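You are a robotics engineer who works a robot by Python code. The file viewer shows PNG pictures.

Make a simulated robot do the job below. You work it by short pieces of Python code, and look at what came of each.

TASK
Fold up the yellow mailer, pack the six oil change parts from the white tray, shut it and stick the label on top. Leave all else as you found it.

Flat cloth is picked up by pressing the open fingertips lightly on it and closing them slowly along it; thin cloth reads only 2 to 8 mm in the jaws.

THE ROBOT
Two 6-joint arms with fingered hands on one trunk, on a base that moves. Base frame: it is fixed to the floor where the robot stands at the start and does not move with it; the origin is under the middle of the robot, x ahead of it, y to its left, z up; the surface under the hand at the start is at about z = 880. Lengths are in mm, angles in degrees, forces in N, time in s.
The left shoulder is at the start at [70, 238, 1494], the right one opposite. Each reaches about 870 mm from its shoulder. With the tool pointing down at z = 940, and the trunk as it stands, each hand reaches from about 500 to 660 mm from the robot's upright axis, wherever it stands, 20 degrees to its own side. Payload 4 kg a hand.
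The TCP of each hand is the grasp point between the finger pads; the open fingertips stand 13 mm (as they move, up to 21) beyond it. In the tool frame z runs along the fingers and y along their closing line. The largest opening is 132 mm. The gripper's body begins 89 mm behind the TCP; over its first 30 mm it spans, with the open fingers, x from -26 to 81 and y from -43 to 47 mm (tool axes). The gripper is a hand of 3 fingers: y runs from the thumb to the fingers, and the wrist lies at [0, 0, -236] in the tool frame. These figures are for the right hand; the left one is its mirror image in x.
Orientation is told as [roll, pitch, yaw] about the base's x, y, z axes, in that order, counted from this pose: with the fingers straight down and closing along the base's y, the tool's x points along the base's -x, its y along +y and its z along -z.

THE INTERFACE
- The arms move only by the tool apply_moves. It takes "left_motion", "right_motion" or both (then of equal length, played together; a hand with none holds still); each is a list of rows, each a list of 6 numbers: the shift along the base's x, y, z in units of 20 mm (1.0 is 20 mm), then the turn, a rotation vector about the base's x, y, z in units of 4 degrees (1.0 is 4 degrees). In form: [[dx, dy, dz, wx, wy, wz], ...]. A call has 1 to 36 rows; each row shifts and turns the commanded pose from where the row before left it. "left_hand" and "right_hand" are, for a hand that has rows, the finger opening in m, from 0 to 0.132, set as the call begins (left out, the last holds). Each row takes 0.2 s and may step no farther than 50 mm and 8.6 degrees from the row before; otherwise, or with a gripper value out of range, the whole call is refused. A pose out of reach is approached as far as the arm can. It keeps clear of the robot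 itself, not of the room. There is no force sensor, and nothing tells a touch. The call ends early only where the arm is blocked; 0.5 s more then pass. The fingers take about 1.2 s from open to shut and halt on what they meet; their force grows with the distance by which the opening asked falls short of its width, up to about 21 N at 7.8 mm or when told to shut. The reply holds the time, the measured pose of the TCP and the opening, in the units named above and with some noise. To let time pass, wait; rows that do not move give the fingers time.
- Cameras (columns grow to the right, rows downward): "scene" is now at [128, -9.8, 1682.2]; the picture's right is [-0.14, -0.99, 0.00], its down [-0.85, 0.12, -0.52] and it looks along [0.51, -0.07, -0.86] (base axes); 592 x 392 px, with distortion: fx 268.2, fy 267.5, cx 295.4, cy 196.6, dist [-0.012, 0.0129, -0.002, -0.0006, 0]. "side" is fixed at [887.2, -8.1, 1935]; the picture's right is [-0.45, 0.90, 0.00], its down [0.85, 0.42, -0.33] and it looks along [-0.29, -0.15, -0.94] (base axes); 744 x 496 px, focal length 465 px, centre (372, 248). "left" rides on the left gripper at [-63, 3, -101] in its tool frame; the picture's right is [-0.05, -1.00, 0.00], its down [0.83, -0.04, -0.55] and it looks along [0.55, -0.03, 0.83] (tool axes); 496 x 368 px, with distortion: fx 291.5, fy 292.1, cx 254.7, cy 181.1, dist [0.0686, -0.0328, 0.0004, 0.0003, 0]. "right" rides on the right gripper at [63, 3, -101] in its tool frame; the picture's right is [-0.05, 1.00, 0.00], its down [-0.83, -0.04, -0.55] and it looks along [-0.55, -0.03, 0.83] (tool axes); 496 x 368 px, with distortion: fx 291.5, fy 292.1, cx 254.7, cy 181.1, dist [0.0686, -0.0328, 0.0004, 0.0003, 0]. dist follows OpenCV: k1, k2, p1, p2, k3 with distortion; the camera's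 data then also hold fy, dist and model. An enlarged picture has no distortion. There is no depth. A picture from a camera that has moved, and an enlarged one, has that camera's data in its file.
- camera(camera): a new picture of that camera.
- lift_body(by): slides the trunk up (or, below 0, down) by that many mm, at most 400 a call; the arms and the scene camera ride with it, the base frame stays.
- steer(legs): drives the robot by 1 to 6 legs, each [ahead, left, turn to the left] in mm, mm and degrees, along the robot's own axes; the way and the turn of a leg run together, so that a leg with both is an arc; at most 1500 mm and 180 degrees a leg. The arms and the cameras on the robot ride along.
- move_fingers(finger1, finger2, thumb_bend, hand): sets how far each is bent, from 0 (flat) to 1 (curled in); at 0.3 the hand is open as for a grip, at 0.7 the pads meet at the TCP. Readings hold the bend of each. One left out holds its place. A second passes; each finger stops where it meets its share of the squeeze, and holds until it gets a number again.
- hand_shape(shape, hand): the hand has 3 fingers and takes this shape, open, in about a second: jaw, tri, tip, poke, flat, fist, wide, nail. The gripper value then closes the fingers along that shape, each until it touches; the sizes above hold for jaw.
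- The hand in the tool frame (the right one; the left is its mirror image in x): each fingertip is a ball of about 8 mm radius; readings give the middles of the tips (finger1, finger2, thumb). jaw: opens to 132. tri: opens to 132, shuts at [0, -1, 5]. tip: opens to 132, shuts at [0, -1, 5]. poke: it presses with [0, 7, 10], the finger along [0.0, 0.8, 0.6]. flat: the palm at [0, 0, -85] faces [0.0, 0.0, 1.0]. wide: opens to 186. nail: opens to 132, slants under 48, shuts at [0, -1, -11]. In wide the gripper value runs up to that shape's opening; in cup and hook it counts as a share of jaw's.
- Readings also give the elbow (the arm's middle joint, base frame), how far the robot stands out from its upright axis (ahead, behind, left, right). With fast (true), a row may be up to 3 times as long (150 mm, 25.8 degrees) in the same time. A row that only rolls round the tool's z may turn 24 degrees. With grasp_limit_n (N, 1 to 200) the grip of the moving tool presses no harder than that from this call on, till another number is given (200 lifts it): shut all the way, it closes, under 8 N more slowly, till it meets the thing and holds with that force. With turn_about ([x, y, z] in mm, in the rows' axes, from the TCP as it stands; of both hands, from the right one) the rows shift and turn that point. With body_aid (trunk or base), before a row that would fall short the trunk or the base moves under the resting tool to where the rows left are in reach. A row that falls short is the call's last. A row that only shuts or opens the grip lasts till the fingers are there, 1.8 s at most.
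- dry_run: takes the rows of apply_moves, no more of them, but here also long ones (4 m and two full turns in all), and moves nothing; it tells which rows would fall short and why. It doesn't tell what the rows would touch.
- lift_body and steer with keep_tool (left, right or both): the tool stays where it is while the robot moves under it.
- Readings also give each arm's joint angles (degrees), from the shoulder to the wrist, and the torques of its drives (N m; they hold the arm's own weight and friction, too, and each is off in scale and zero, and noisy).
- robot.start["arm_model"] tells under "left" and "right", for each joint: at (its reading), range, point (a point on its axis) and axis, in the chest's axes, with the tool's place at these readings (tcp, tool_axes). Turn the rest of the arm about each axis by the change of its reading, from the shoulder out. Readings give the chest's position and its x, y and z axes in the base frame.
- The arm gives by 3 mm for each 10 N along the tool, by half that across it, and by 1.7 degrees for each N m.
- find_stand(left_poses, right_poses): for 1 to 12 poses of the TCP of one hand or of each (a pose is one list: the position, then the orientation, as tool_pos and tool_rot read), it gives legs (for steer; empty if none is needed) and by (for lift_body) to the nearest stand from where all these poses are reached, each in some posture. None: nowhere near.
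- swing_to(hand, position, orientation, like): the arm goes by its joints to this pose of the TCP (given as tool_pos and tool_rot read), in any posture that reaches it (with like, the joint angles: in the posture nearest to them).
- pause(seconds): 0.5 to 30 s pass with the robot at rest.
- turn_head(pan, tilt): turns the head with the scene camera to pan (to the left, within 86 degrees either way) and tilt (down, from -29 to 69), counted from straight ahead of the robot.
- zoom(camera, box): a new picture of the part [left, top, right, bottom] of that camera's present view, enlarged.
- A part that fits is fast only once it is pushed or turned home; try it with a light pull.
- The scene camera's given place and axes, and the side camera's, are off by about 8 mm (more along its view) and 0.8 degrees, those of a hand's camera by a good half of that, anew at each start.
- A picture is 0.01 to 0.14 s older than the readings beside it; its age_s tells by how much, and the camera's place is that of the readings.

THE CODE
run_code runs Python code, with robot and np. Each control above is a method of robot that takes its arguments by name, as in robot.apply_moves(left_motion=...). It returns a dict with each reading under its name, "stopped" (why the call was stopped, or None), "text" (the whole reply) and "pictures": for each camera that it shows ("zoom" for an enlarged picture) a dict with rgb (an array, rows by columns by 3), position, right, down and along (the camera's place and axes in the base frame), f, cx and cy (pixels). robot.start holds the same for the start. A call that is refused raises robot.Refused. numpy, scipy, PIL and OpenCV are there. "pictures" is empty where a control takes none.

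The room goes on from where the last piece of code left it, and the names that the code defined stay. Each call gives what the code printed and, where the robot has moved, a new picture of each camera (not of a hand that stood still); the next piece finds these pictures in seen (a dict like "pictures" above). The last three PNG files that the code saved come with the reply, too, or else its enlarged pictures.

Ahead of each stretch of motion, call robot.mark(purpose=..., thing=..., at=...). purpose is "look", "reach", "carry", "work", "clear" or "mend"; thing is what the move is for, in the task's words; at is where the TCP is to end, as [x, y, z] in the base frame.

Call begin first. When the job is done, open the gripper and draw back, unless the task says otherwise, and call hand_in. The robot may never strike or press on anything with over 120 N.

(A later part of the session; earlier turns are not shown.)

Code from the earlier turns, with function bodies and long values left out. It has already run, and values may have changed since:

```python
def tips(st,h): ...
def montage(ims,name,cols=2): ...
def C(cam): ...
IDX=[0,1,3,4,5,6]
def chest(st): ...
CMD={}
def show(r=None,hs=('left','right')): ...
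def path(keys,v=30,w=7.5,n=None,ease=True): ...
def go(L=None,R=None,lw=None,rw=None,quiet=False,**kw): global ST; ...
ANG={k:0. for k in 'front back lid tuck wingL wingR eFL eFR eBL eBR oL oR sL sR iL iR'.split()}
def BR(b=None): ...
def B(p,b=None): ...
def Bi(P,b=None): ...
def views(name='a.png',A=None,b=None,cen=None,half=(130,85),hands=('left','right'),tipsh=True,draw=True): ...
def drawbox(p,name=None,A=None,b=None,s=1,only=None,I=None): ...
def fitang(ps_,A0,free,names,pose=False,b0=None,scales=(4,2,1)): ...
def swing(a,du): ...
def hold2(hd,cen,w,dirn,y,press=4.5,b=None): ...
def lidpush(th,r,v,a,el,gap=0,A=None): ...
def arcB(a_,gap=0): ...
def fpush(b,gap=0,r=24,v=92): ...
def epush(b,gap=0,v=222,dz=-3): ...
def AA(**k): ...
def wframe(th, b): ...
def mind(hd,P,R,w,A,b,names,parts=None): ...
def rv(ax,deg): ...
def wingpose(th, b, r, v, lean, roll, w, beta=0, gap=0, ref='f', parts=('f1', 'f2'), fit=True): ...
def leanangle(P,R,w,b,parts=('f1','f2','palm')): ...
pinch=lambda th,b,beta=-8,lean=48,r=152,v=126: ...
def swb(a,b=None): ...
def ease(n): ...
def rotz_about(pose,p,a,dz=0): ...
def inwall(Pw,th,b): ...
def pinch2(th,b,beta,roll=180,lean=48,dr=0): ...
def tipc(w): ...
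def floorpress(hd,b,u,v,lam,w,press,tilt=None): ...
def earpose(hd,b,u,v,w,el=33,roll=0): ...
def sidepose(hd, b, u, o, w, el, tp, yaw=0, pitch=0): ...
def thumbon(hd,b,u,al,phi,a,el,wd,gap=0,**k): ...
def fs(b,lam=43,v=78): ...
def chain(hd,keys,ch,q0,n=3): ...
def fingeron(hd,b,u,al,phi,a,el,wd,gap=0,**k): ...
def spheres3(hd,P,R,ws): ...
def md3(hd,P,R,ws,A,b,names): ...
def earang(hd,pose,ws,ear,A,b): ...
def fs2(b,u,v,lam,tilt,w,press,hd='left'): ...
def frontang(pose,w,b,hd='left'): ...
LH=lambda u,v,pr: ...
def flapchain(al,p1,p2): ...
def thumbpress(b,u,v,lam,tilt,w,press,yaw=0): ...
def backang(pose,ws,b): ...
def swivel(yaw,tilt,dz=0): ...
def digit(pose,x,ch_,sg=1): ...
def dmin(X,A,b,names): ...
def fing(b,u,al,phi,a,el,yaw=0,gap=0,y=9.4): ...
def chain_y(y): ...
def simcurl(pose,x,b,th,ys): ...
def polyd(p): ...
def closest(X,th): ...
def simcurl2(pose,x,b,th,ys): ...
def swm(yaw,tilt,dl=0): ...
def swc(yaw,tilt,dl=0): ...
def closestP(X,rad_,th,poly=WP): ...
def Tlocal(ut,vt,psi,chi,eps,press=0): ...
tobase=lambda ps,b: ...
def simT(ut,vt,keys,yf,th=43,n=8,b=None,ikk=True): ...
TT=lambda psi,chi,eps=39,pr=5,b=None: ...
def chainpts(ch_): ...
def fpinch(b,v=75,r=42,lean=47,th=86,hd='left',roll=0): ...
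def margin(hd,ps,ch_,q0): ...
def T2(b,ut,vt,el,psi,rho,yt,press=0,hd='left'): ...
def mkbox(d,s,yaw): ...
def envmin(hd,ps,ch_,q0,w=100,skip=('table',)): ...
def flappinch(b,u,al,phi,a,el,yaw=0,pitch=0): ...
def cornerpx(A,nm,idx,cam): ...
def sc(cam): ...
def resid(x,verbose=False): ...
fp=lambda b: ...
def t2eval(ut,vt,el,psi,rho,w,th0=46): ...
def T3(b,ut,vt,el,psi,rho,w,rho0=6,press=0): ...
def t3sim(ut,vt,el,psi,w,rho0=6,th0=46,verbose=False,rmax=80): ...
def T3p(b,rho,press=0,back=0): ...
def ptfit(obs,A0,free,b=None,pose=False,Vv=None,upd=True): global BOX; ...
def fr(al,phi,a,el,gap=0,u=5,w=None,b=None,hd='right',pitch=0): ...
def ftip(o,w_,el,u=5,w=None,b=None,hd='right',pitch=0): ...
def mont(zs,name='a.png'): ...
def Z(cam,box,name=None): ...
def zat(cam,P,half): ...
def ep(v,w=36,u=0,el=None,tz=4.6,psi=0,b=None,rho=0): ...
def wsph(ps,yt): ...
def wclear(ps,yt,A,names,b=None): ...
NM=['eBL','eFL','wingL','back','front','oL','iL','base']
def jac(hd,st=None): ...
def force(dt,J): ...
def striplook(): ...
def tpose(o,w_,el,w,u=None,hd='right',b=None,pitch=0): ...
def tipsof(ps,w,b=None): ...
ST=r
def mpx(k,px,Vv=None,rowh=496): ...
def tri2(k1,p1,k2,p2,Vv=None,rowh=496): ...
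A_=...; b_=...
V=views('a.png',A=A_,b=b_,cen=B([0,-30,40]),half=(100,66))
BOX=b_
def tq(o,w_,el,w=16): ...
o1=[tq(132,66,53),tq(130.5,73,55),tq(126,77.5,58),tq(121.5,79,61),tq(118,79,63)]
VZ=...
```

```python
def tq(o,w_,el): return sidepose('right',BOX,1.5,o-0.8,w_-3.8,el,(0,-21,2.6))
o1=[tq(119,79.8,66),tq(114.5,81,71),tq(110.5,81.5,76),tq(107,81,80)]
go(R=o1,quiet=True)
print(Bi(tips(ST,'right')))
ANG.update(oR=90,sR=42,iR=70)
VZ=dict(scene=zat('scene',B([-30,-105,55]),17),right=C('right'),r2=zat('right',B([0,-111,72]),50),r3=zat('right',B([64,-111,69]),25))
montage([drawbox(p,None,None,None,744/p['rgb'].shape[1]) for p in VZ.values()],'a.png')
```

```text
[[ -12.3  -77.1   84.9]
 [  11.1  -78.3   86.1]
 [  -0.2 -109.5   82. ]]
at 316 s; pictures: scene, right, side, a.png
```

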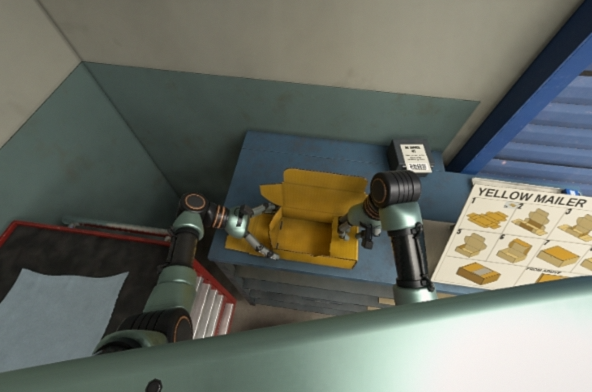

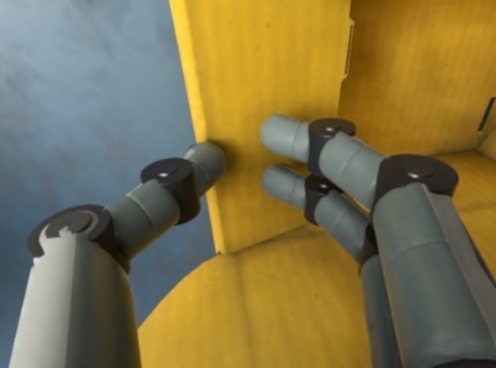

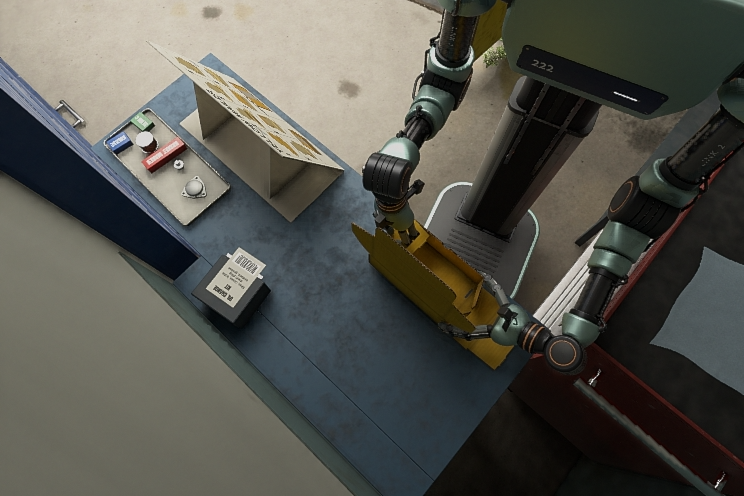

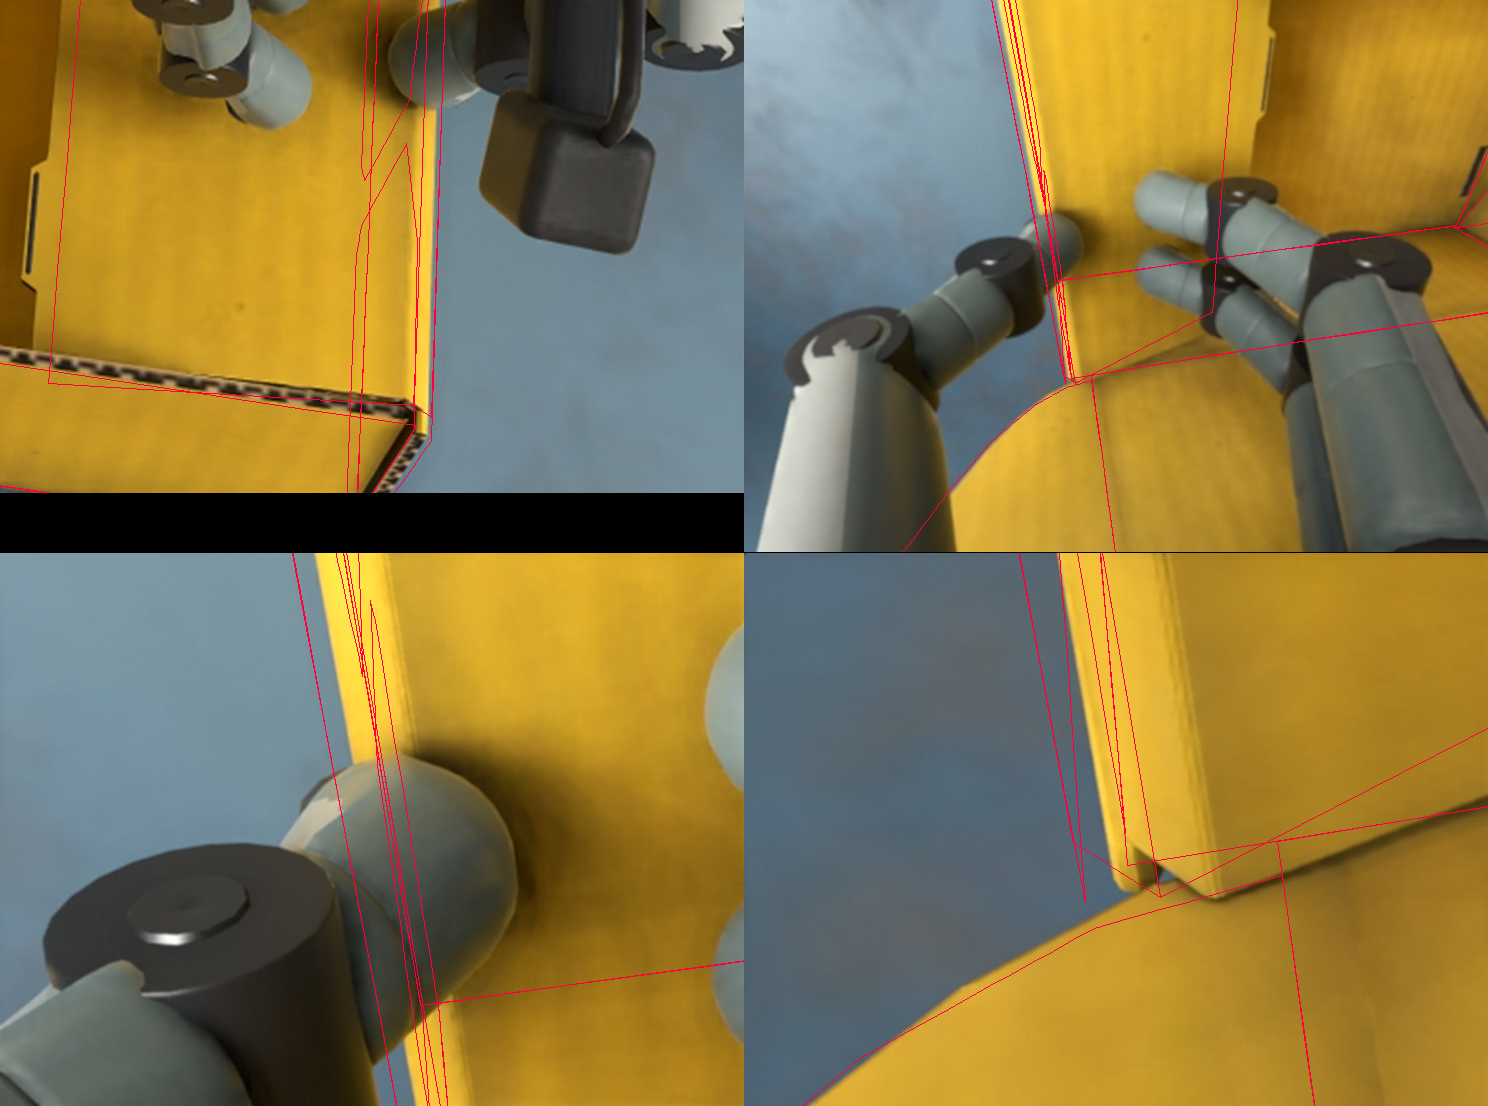

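```python
go(R=[tq(106,77.5,81),tq(105,74,82),tq(104,70.5,83),tq(103.5,67.5,83)])
J=jac('right');print('force',force(np.array(ST['right_joint torques'])[IDX]-np.array([5.5,1.5,6.5,0.1,0,0]),J))
print(Bi(tips(ST,'right')))
ANG.update(oR=90,sR=80,iR=70)
VZ=dict(scene=zat('scene',B([-30,-105,55]),17),right=C('right'),r2=zat('right',B([0,-111,72]),50),r3=zat('right',B([64,-111,69]),25))
mont(list(VZ.values()))
```

```text
t 317.3 stopped None base [170.4, 75.5, 0.1] chest z 1430.4
right [ 543.5 -119.9  967.4] err [-3.5 -4.  15.8] [-1.8  0.3  0.2] w 18.3 q [  -6.8   -5.   119.1    0.1 -110.6  -73.8] 
    tq [0.24, -6.91, -2.99, 2.03, 1.59, -0.16] tips [[12.0, 9.2, 5.2], [-11.4, 8.2, 3.8], [-0.8, -20.7, 1.6]]
force [ -3.1 -22.1  32.4]
[[ -12.7  -77.5   80.2]
 [  10.7  -78.5   81.6]
 [   0.2 -107.5   81.1]]
at 317 s; pictures: scene, right, side, a.png
```

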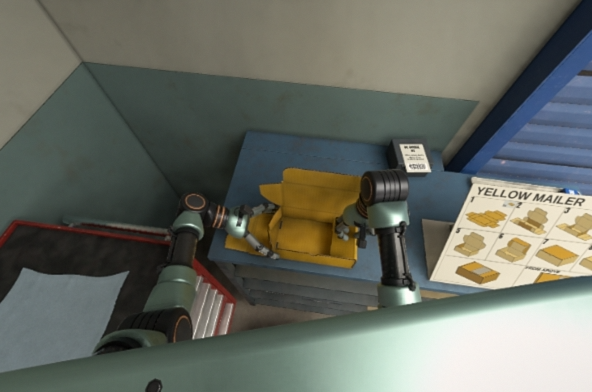

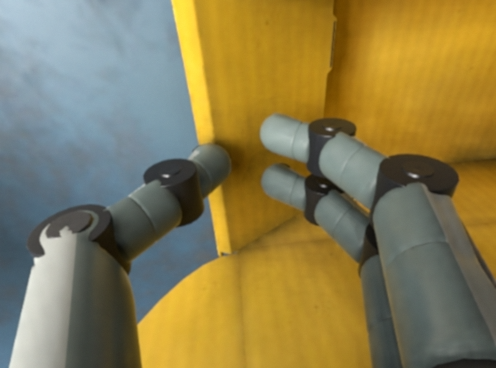

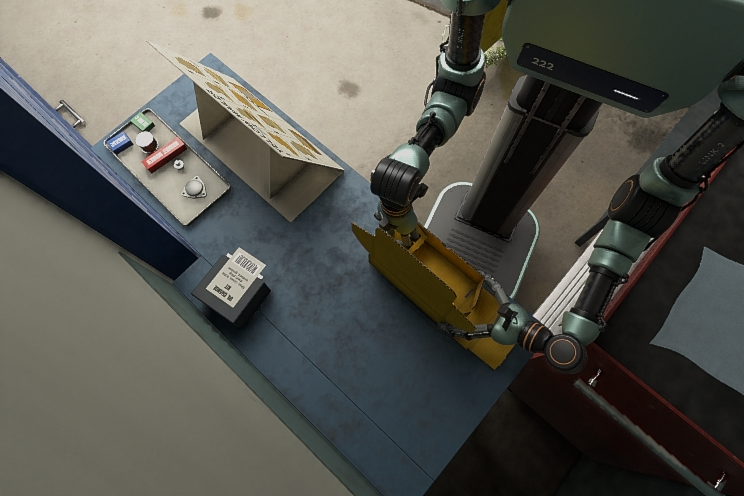

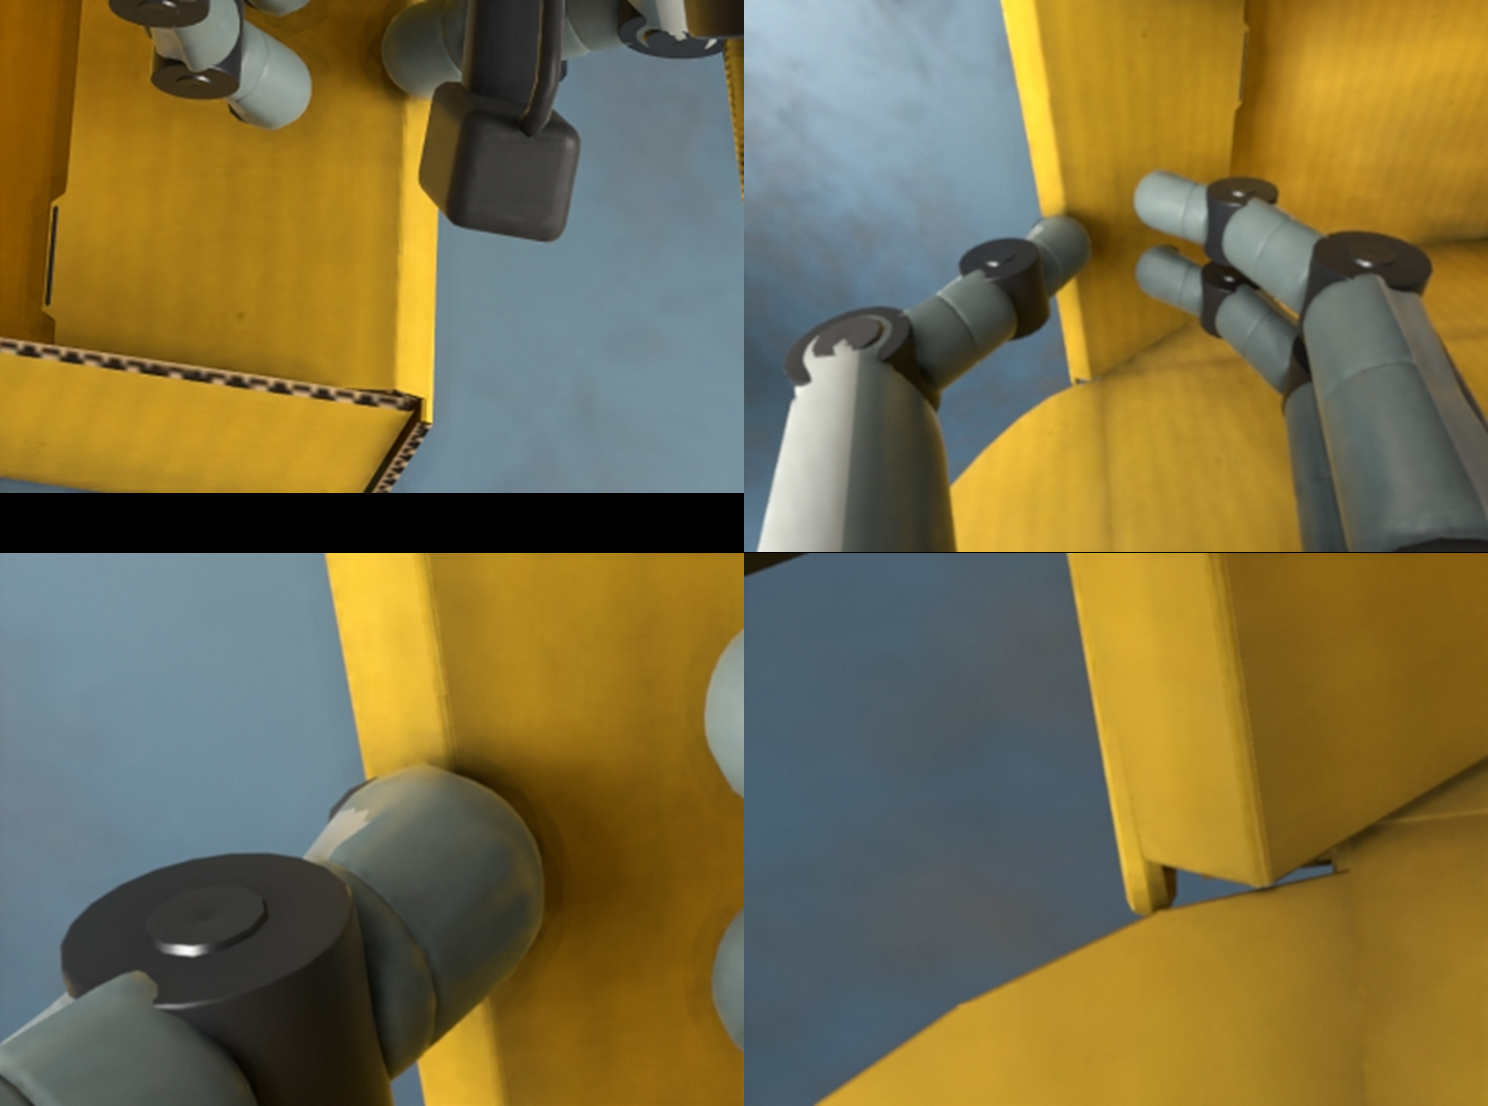

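```python
go(R=[tq(102,70.5,83),tq(100.3,71,83),tq(101,67,83),tq(102,63,83),tq(102.5,61,83)])
J=jac('right');print('force',force(np.array(ST['right_joint torques'])[IDX]-np.array([5.5,0.5,6.5,0.1,0,0]),J))
print(Bi(tips(ST,'right')),Bi(tips(ST,'left')))
VZ=dict(scene=zat('scene',B([-30,-105,55]),17),right=C('right'),r2=zat('right',B([0,-111,72]),50),r3=zat('right',B([64,-108,69]),25))
mont(list(VZ.values()))
```

```text
t 318.9 stopped None base [170.5, 75.5, 0.1] chest z 1431.2
right [ 542.5 -123.   966. ] err [-4.8 -8.1 20.9] [-2.3  0.1  0.1] w 16.4 q [  -7.    -5.2  119.2   -0.8 -110.3  -74.2] 
    tq [-7.04, -8.4, -8.72, 2.89, 1.14, -0.02] tips [[12.0, 9.2, 5.2], [-11.4, 8.2, 3.8], [0.2, -19.2, 2.1]]
force [  0.9 -24.   50. ]
[[ -12.7  -80.7   78.7]
 [  10.6  -81.8   80.2]
 [  -0.9 -109.3   79.5]] [[ 75.3 109.3  45.8]
 [ 72.3 119.1  24.2]
 [-73.7 100.   35.6]]
at 319 s; pictures: scene, side, a.png
```

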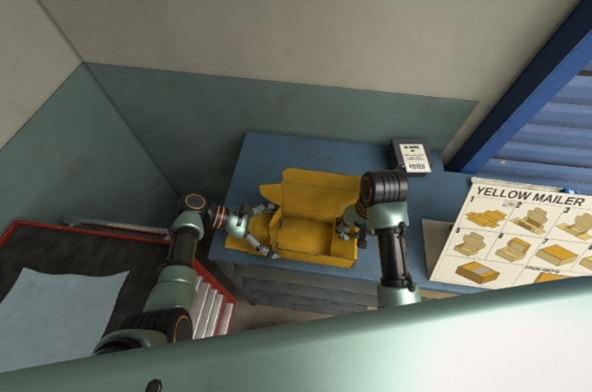

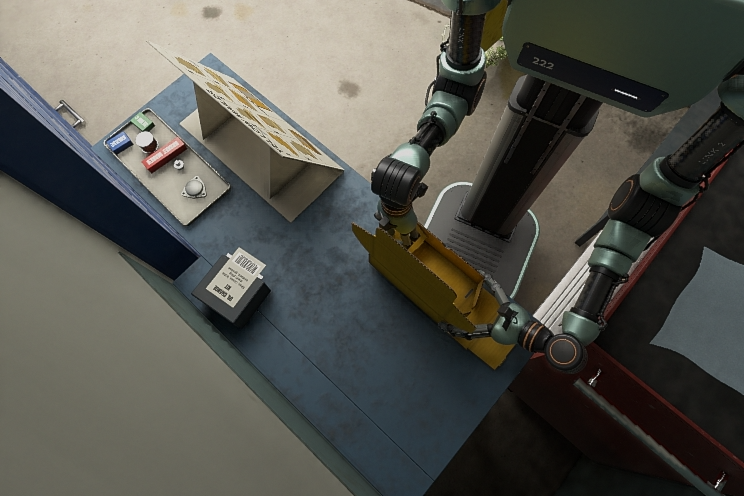

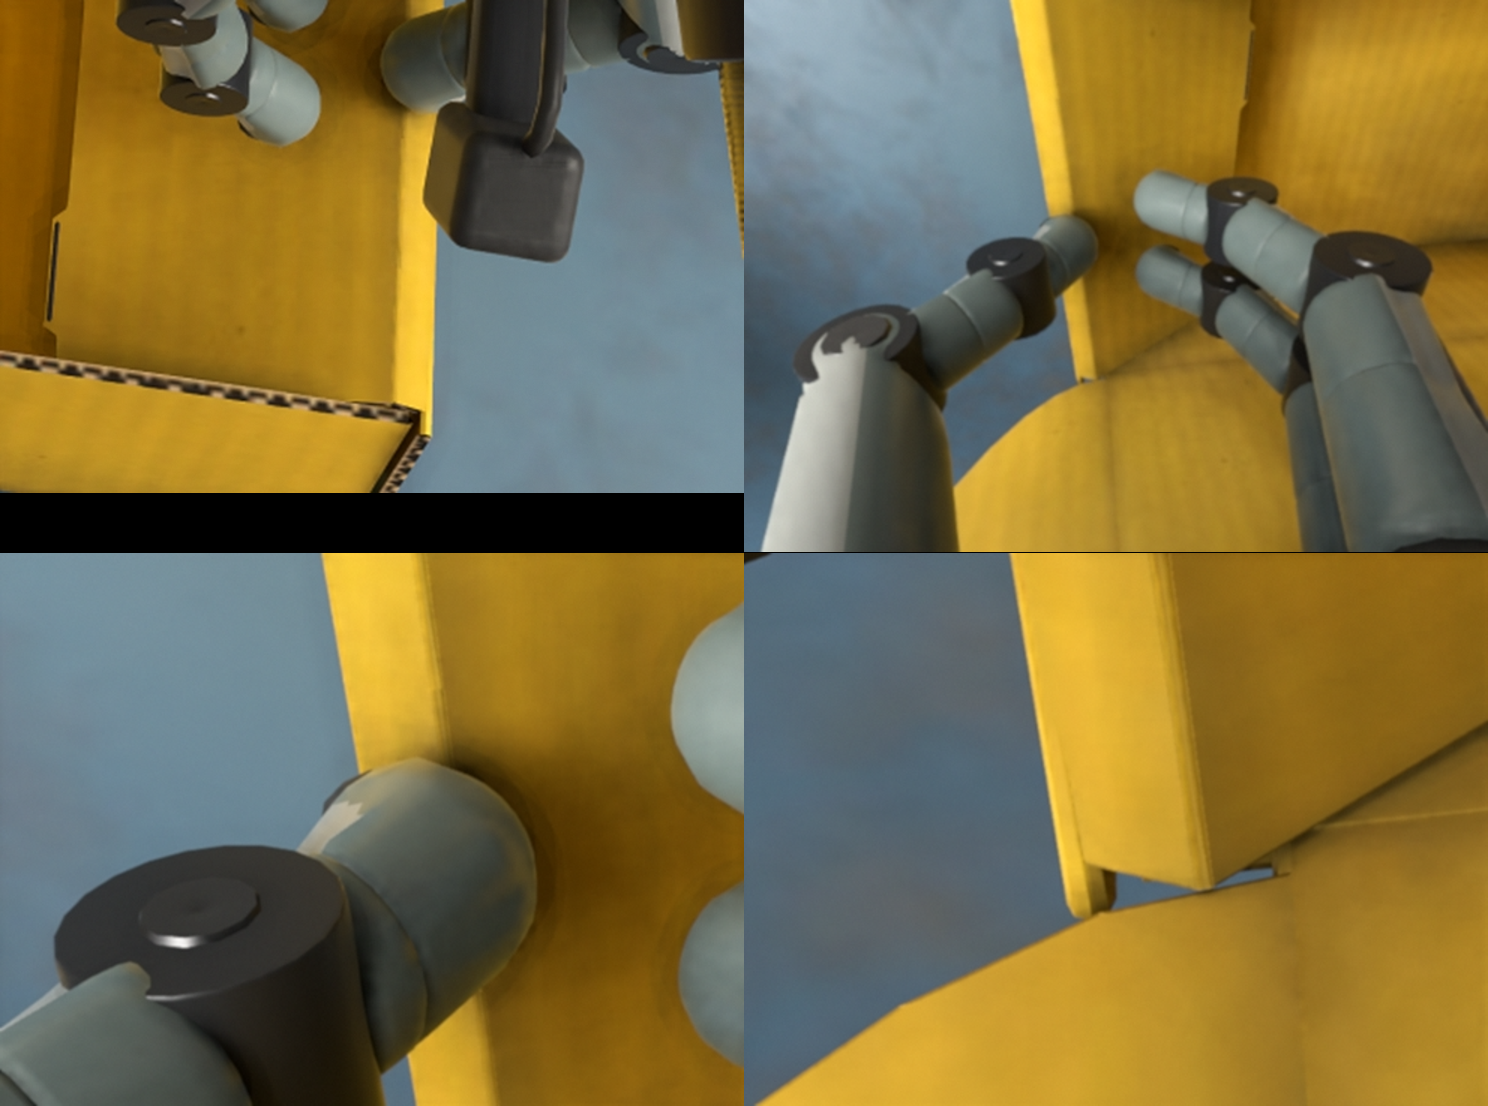

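```python
robot.mark(purpose='mend',thing='yellow mailer (let the front wall out from under the strip)',at=tq(107,80,83)[0].round().tolist())
go(R=[tq(105,70,83),tq(106,77,83),tq(106,80,83)],quiet=True)
go(L=[CMD['left']],lw=147)
print(Bi(tips(ST,'right')),Bi(tips(ST,'left')))
VZ=dict(scene=zat('scene',B([-45,-105,55]),14),left=C('left'),r2=zat('right',B([0,-111,72]),50),r3=zat('right',B([64,-108,69]),25))
mont(list(VZ.values()))
```

```text
t 321.5 stopped None base [170.4, 75.5, 0.1] chest z 1431.3
left [601.6  69.7 921.7] err [-1.3  0.8 -0.1] [ 0.1  0.2 -0.4] w 147.2 q [ 13.   -4.9  63.7  57.5 -92.4 -15.8] 
    tq [9.06, -0.94, 5.67, 0.74, -0.21, -0.01] tips [[-11.3, 83.0, 0.2], [11.4, 80.6, 0.9], [0.2, -82.8, -0.1]]
[[ -13.4  -73.8   81.5]
 [  10.   -74.8   82.8]
 [  -1.6 -101.5   80.6]] [[ 83.1 113.9  48.6]
 [ 79.8 123.   27.9]
 [-82.5 103.6  39.1]]
at 322 s; pictures: scene, right, left, side, a.png
```

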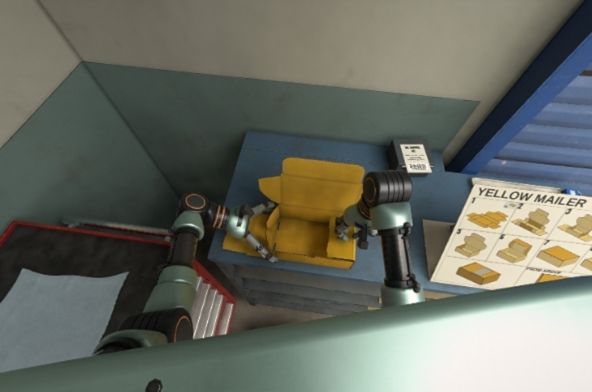

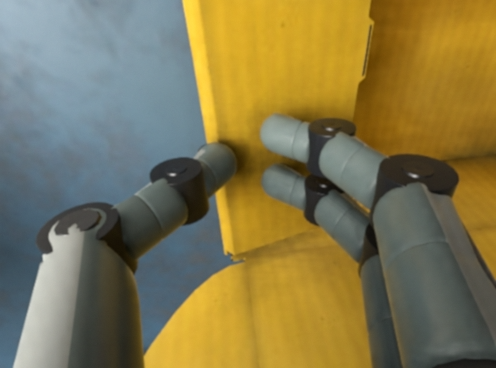

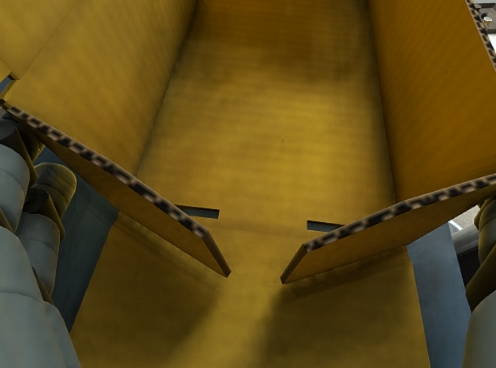

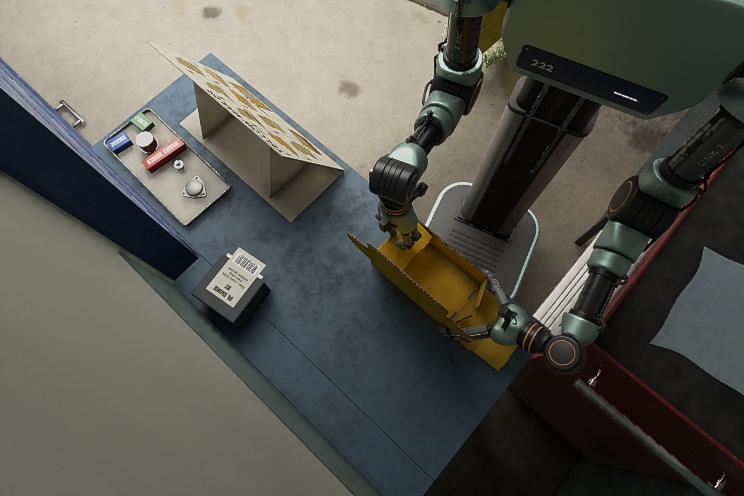

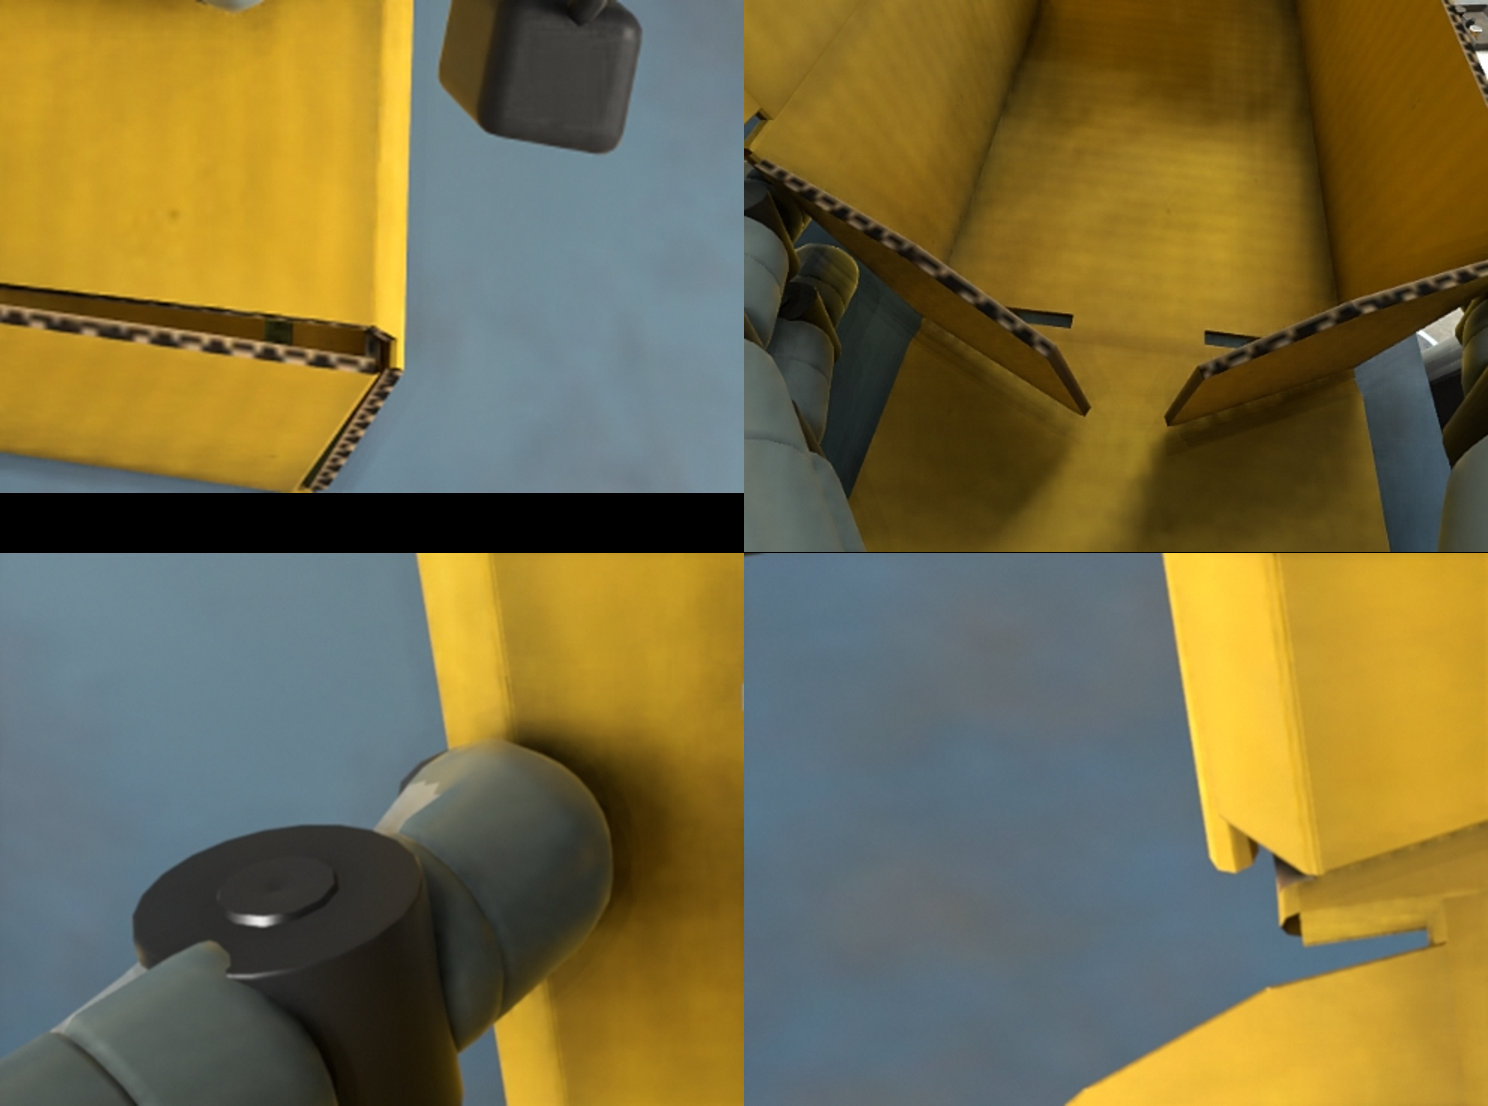

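```python
robot.mark(purpose='work',thing='yellow mailer (press the top of the right wall down)',at=tq(100,76,83)[0].round().tolist())
go(R=[tq(104.5,76,82.5),tq(103,71.5,82),tq(101.5,67,81.5),tq(100.5,63,81)])
J=jac('right');print('force',force(np.array(ST['right_joint torques'])[IDX]-np.array([5.5,0.5,6.5,0.1,0,0]),J))
print(Bi(tips(ST,'right')),Bi(tips(ST,'left')))
VZ=dict(scene=zat('scene',B([-35,-95,45]),17),left=C('left'),r2=zat('right',B([0,-105,72]),50),r3=zat('right',B([64,-102,69]),25))
mont(list(VZ.values()))
```

```text
t 322.8 stopped None base [170.4, 75.5, 0.1] chest z 1432.4
right [ 543.9 -116.5  965.1] err [-3.9 -3.3 17.2] [-1.7 -0.1  0. ] w 18.3 q [  -7.5   -3.7  119.1    3.4 -109.   -72.4] 
    tq [-1.92, -5.26, -4.09, 1.5, 1.01, -0.14] tips [[12.0, 9.2, 5.2], [-11.4, 8.2, 3.8], [0.6, -18.9, 1.7]]
force [ -2.1 -16.9  35.5]
[[ -13.3  -73.9   78.2]
 [  10.1  -75.1   79.7]
 [  -1.9 -102.2   78.2]] [[ 81.2 112.8  49.9]
 [ 78.5 122.5  28.2]
 [-83.4 104.1  39.8]]
at 323 s; pictures: scene, right, side, a.png
```

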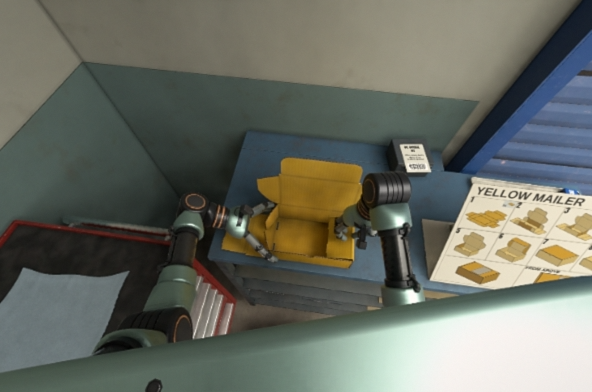

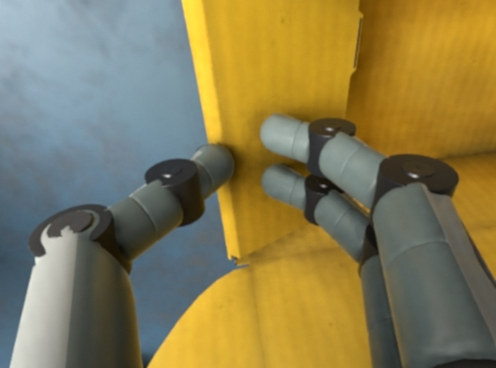

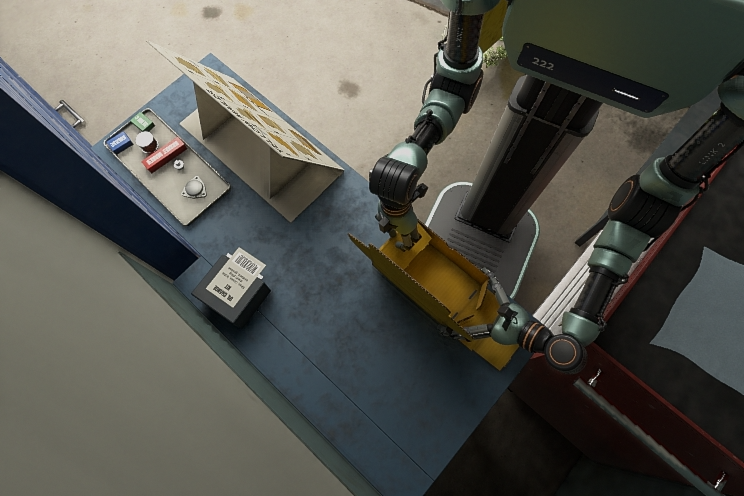

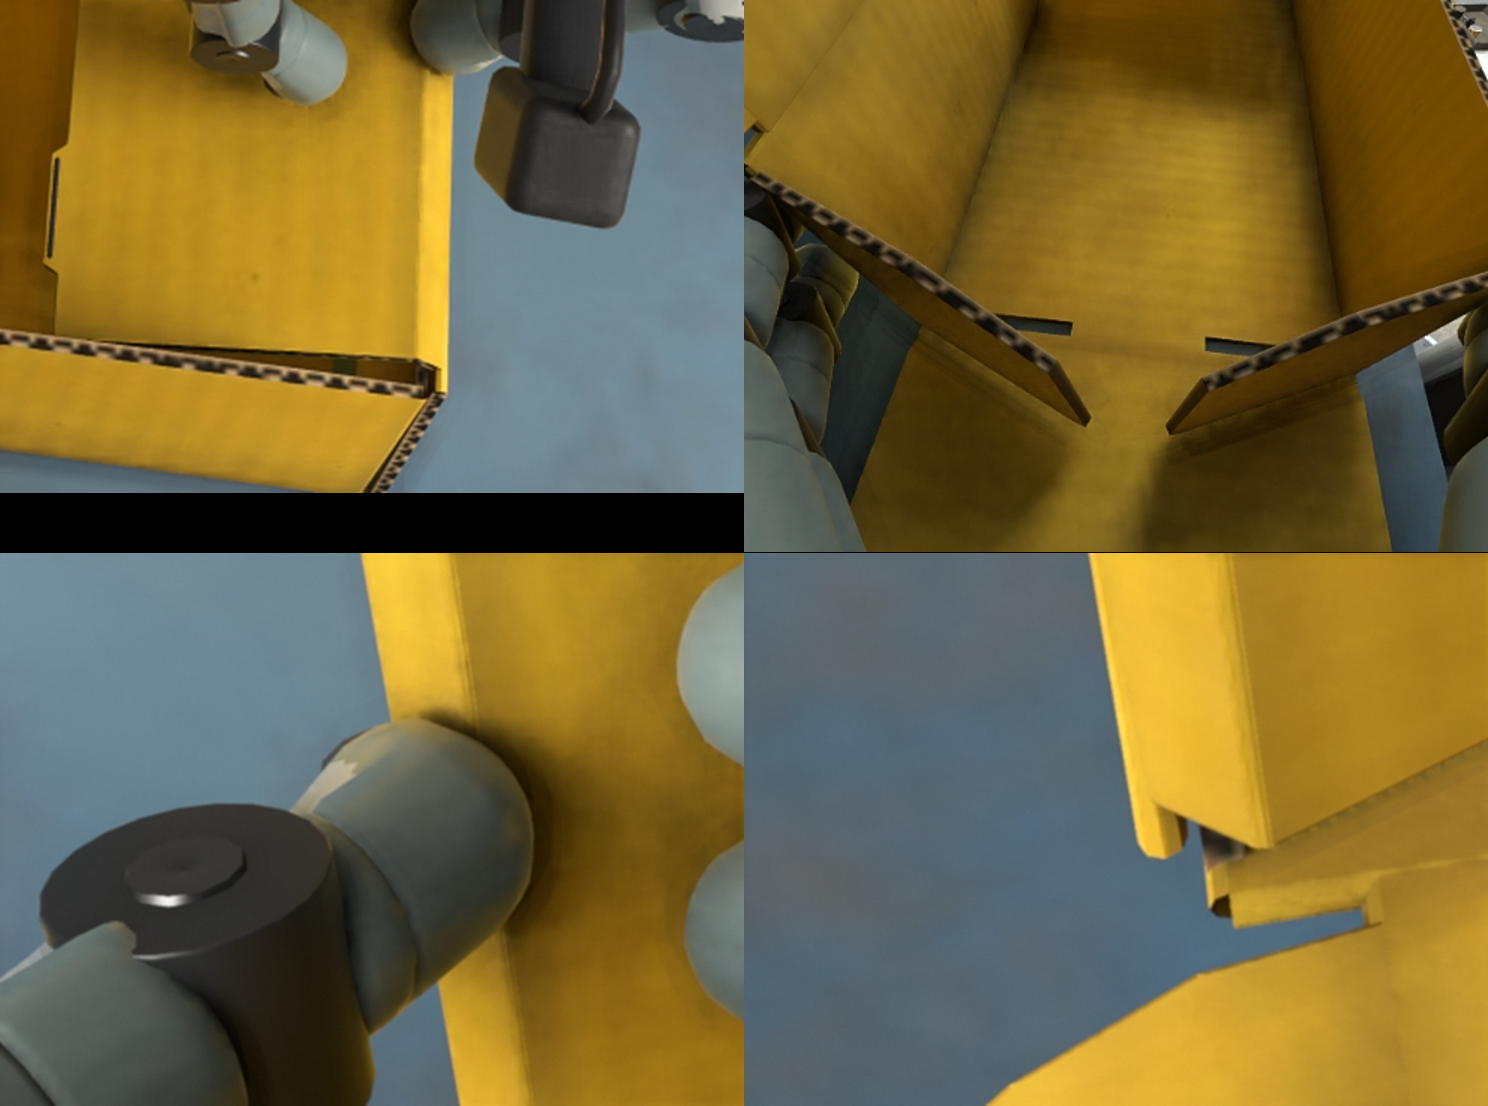

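```python
A0=AA(oR=90,sR=52,iR=68,front=87,back=82,lid=1)
V=views('a.png',A=A0,cen=B([0,0,40]),half=(115,75),draw=False,tipsh=False)
A_,b_=fitang([V['side'],V['scene']],A0,['back'],['lid','tuck','wingR','wingL','iL','oL','front'],pose=True,b0=dict(c=BOX['c']+BR()@[0,8,0],yaw=BOX['yaw']),scales=(5,3,2,1))
print(Bi(b_['c']),b_['yaw']-BOX['yaw'])
V=views('a.png',A=A_,b=b_,cen=B([0,10,40]),half=(100,66))
print(Bi(tips(ST,'left'),b_),Bi(tips(ST,'right'),b_))
```

```text
{'back': 82.8} [570.8 -25.3 -15.8] inliers 0.47
[-2.  11.4  0. ] 1.0531657359850204
[[ 85.   99.8  49.9]
 [ 82.5 109.6  28.2]
 [-79.7  94.2  39.8]] [[ -12.9  -85.1   78.2]
 [  10.5  -86.7   79.7]
 [  -2.  -113.6   78.2]]
at 323 s; pictures: a.png
```

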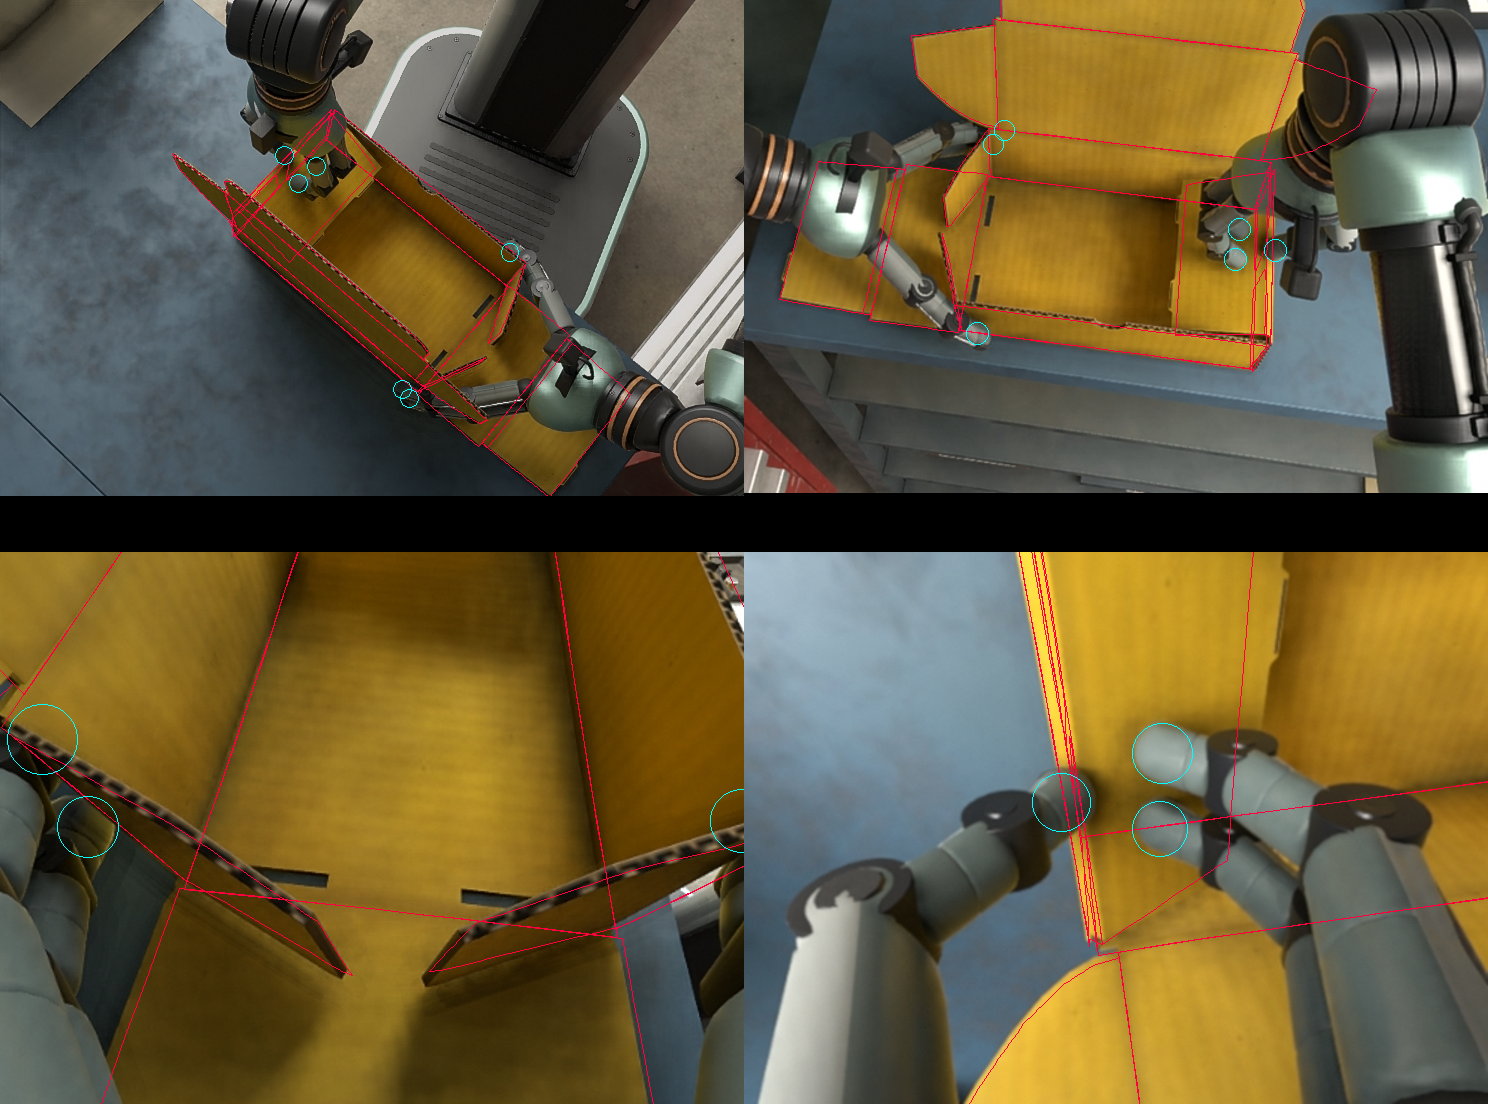

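```python
BOX=b_;ANG.update(A_)
ch_=chest(ST);qL=np.array(ST['left_joint angles'])
for vt,psi,rho in[(104,-6,12),(104,-3,12),(106,-6,12),(104,-8,11)]:
    ps=T2(BOX,-77.5,vt,26,psi,rho,78,0)
    print(vt,psi,rho,[Bi(digit(ps,x_,chain_y(78),sg)[0]).round() for x_,sg in((-12,1),(12,1),(0,-1))],envmin('left',ps,ch_,qL)[:3])
    print('   open',wclear(ps,83,AA(),NM),'\n   shut',wclear(ps,78,AA(back=89),NM))
print(wclear(CMD['left'],83,AA(),NM))
```

```text
104 -6 12 [array([ 74., 102.,  50.]), array([ 77., 113.,  29.]), array([-78., 106.,  10.])] (7, 24, 'chest')
   open [(-8.7, 'eBL', 'f1', 24), (1.9, 'back', 'f2', 26), (3.4, 'eFL', 'th', 24)] 
   shut [(-8.2, 'back', 'f1', 23), (-0.1, 'back', 'f2', 26), (-1.5, 'eFL', 'th', 24)]
104 -3 12 [array([73., 94., 50.]), array([ 78., 105.,  29.]), array([-78., 106.,  10.])] (6, 31, 'chest')
   open [(-10.4, 'eBL', 'f1', 21), (-1.7, 'back', 'f2', 24), (2.8, 'eFL', 'th', 24)] 
   shut [(-10.6, 'back', 'f1', 21), (-2.6, 'back', 'f2', 24), (-2.0, 'eFL', 'th', 24)]
106 -6 12 [array([ 74., 104.,  50.]), array([ 77., 115.,  29.]), array([-78., 108.,  10.])] (7, 24, 'chest')
   open [(-8.3, 'back', 'f1', 25), (3.2, 'back', 'f2', 26), (4.1, 'eFL', 'th', 25)] 
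   shut [(-7.5, 'back', 'f1', 24), (0.9, 'back', 'f2', 26), (-1.0, 'eFL', 'th', 25)]
104 -8 11 [array([ 74., 109.,  48.]), array([ 77., 120.,  27.]), array([-78., 106.,  10.])] (7, 20, 'chest')
   open [(-5.2, 'back', 'f1', 26), (6.6, 'back', 'f2', 0), (3.7, 'eFL', 'th', 24)] 
   shut [(-5.3, 'back', 'f1', 25), (3.6, 'back', 'f2', 0), (-1.2, 'eFL', 'th', 24)]
[(-3.3, 'back', 'f1', 21), (4.6, 'back', 'f2', 24), (-9.7, 'front', 'th', 20)]
at 323 s; pictures: none, as the robot has not moved
```

```python
Pc,Rc=CMD['right']
psL=T2(BOX,-76.5,104,26,-6,12,78,0)
oL=path([CMD['left'],psL],n=4,ease=False)
oR=[(Pc+BR()@[0,-5.5*t,16.5*t],Rc) for t in(.4,.8,1,1)]
robot.mark(purpose='work',thing='yellow mailer (hold the back wall upright)',at=psL[0].round().tolist())
go(L=oL,R=oR,quiet=True)
go(L=[psL],lw=134,grasp_limit_n=9)
show(hs=('right',))
print(Bi(tips(ST,'right')),Bi(tips(ST,'left')))
ANG.update(back=89,sR=44)
V=views('a.png',cen=B([0,10,40]),half=(100,66))
```

```text
t 325.9 stopped None base [170.4, 75.6, 0.1] chest z 1431.6
left [599.9  81.5 908.2] err [-0.3  1.9 -0.6] [ 0.3  0.2 -0.6] w 135.0 q [ 12.4  -3.4  62.3  58.9 -91.  -29.4] 
    tq [8.89, -1.34, 5.41, 0.66, -0.17, -0.04] tips [[-12.2, 76.7, 2.4], [11.8, 72.1, 4.8], [-0.2, -77.1, 3.1]]
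t 325.9 stopped None base [170.4, 75.6, 0.1] chest z 1431.6
right [ 543.1 -117.7  966.7] err [-3.3  0.8  2.3] [-0.1  0.1  0.2] w 15.9 q [  -8.    -0.9  120.     8.2 -109.3  -70.4] 
    tq [6.41, -0.98, 6.48, 0.38, 0.07, -0.05] tips [[12.0, 9.2, 5.2], [-11.9, 7.6, 3.8], [0.4, -21.1, 3.1]]
[[ -13.4  -86.4   80.2]
 [  10.5  -88.6   81.3]
 [  -2.2 -116.9   77.6]] [[ 72.5 103.   49. ]
 [ 72.1 111.6  26.1]
 [-76.7 107.8  10.1]]
at 326 s; pictures: scene, left, side, a.png
```

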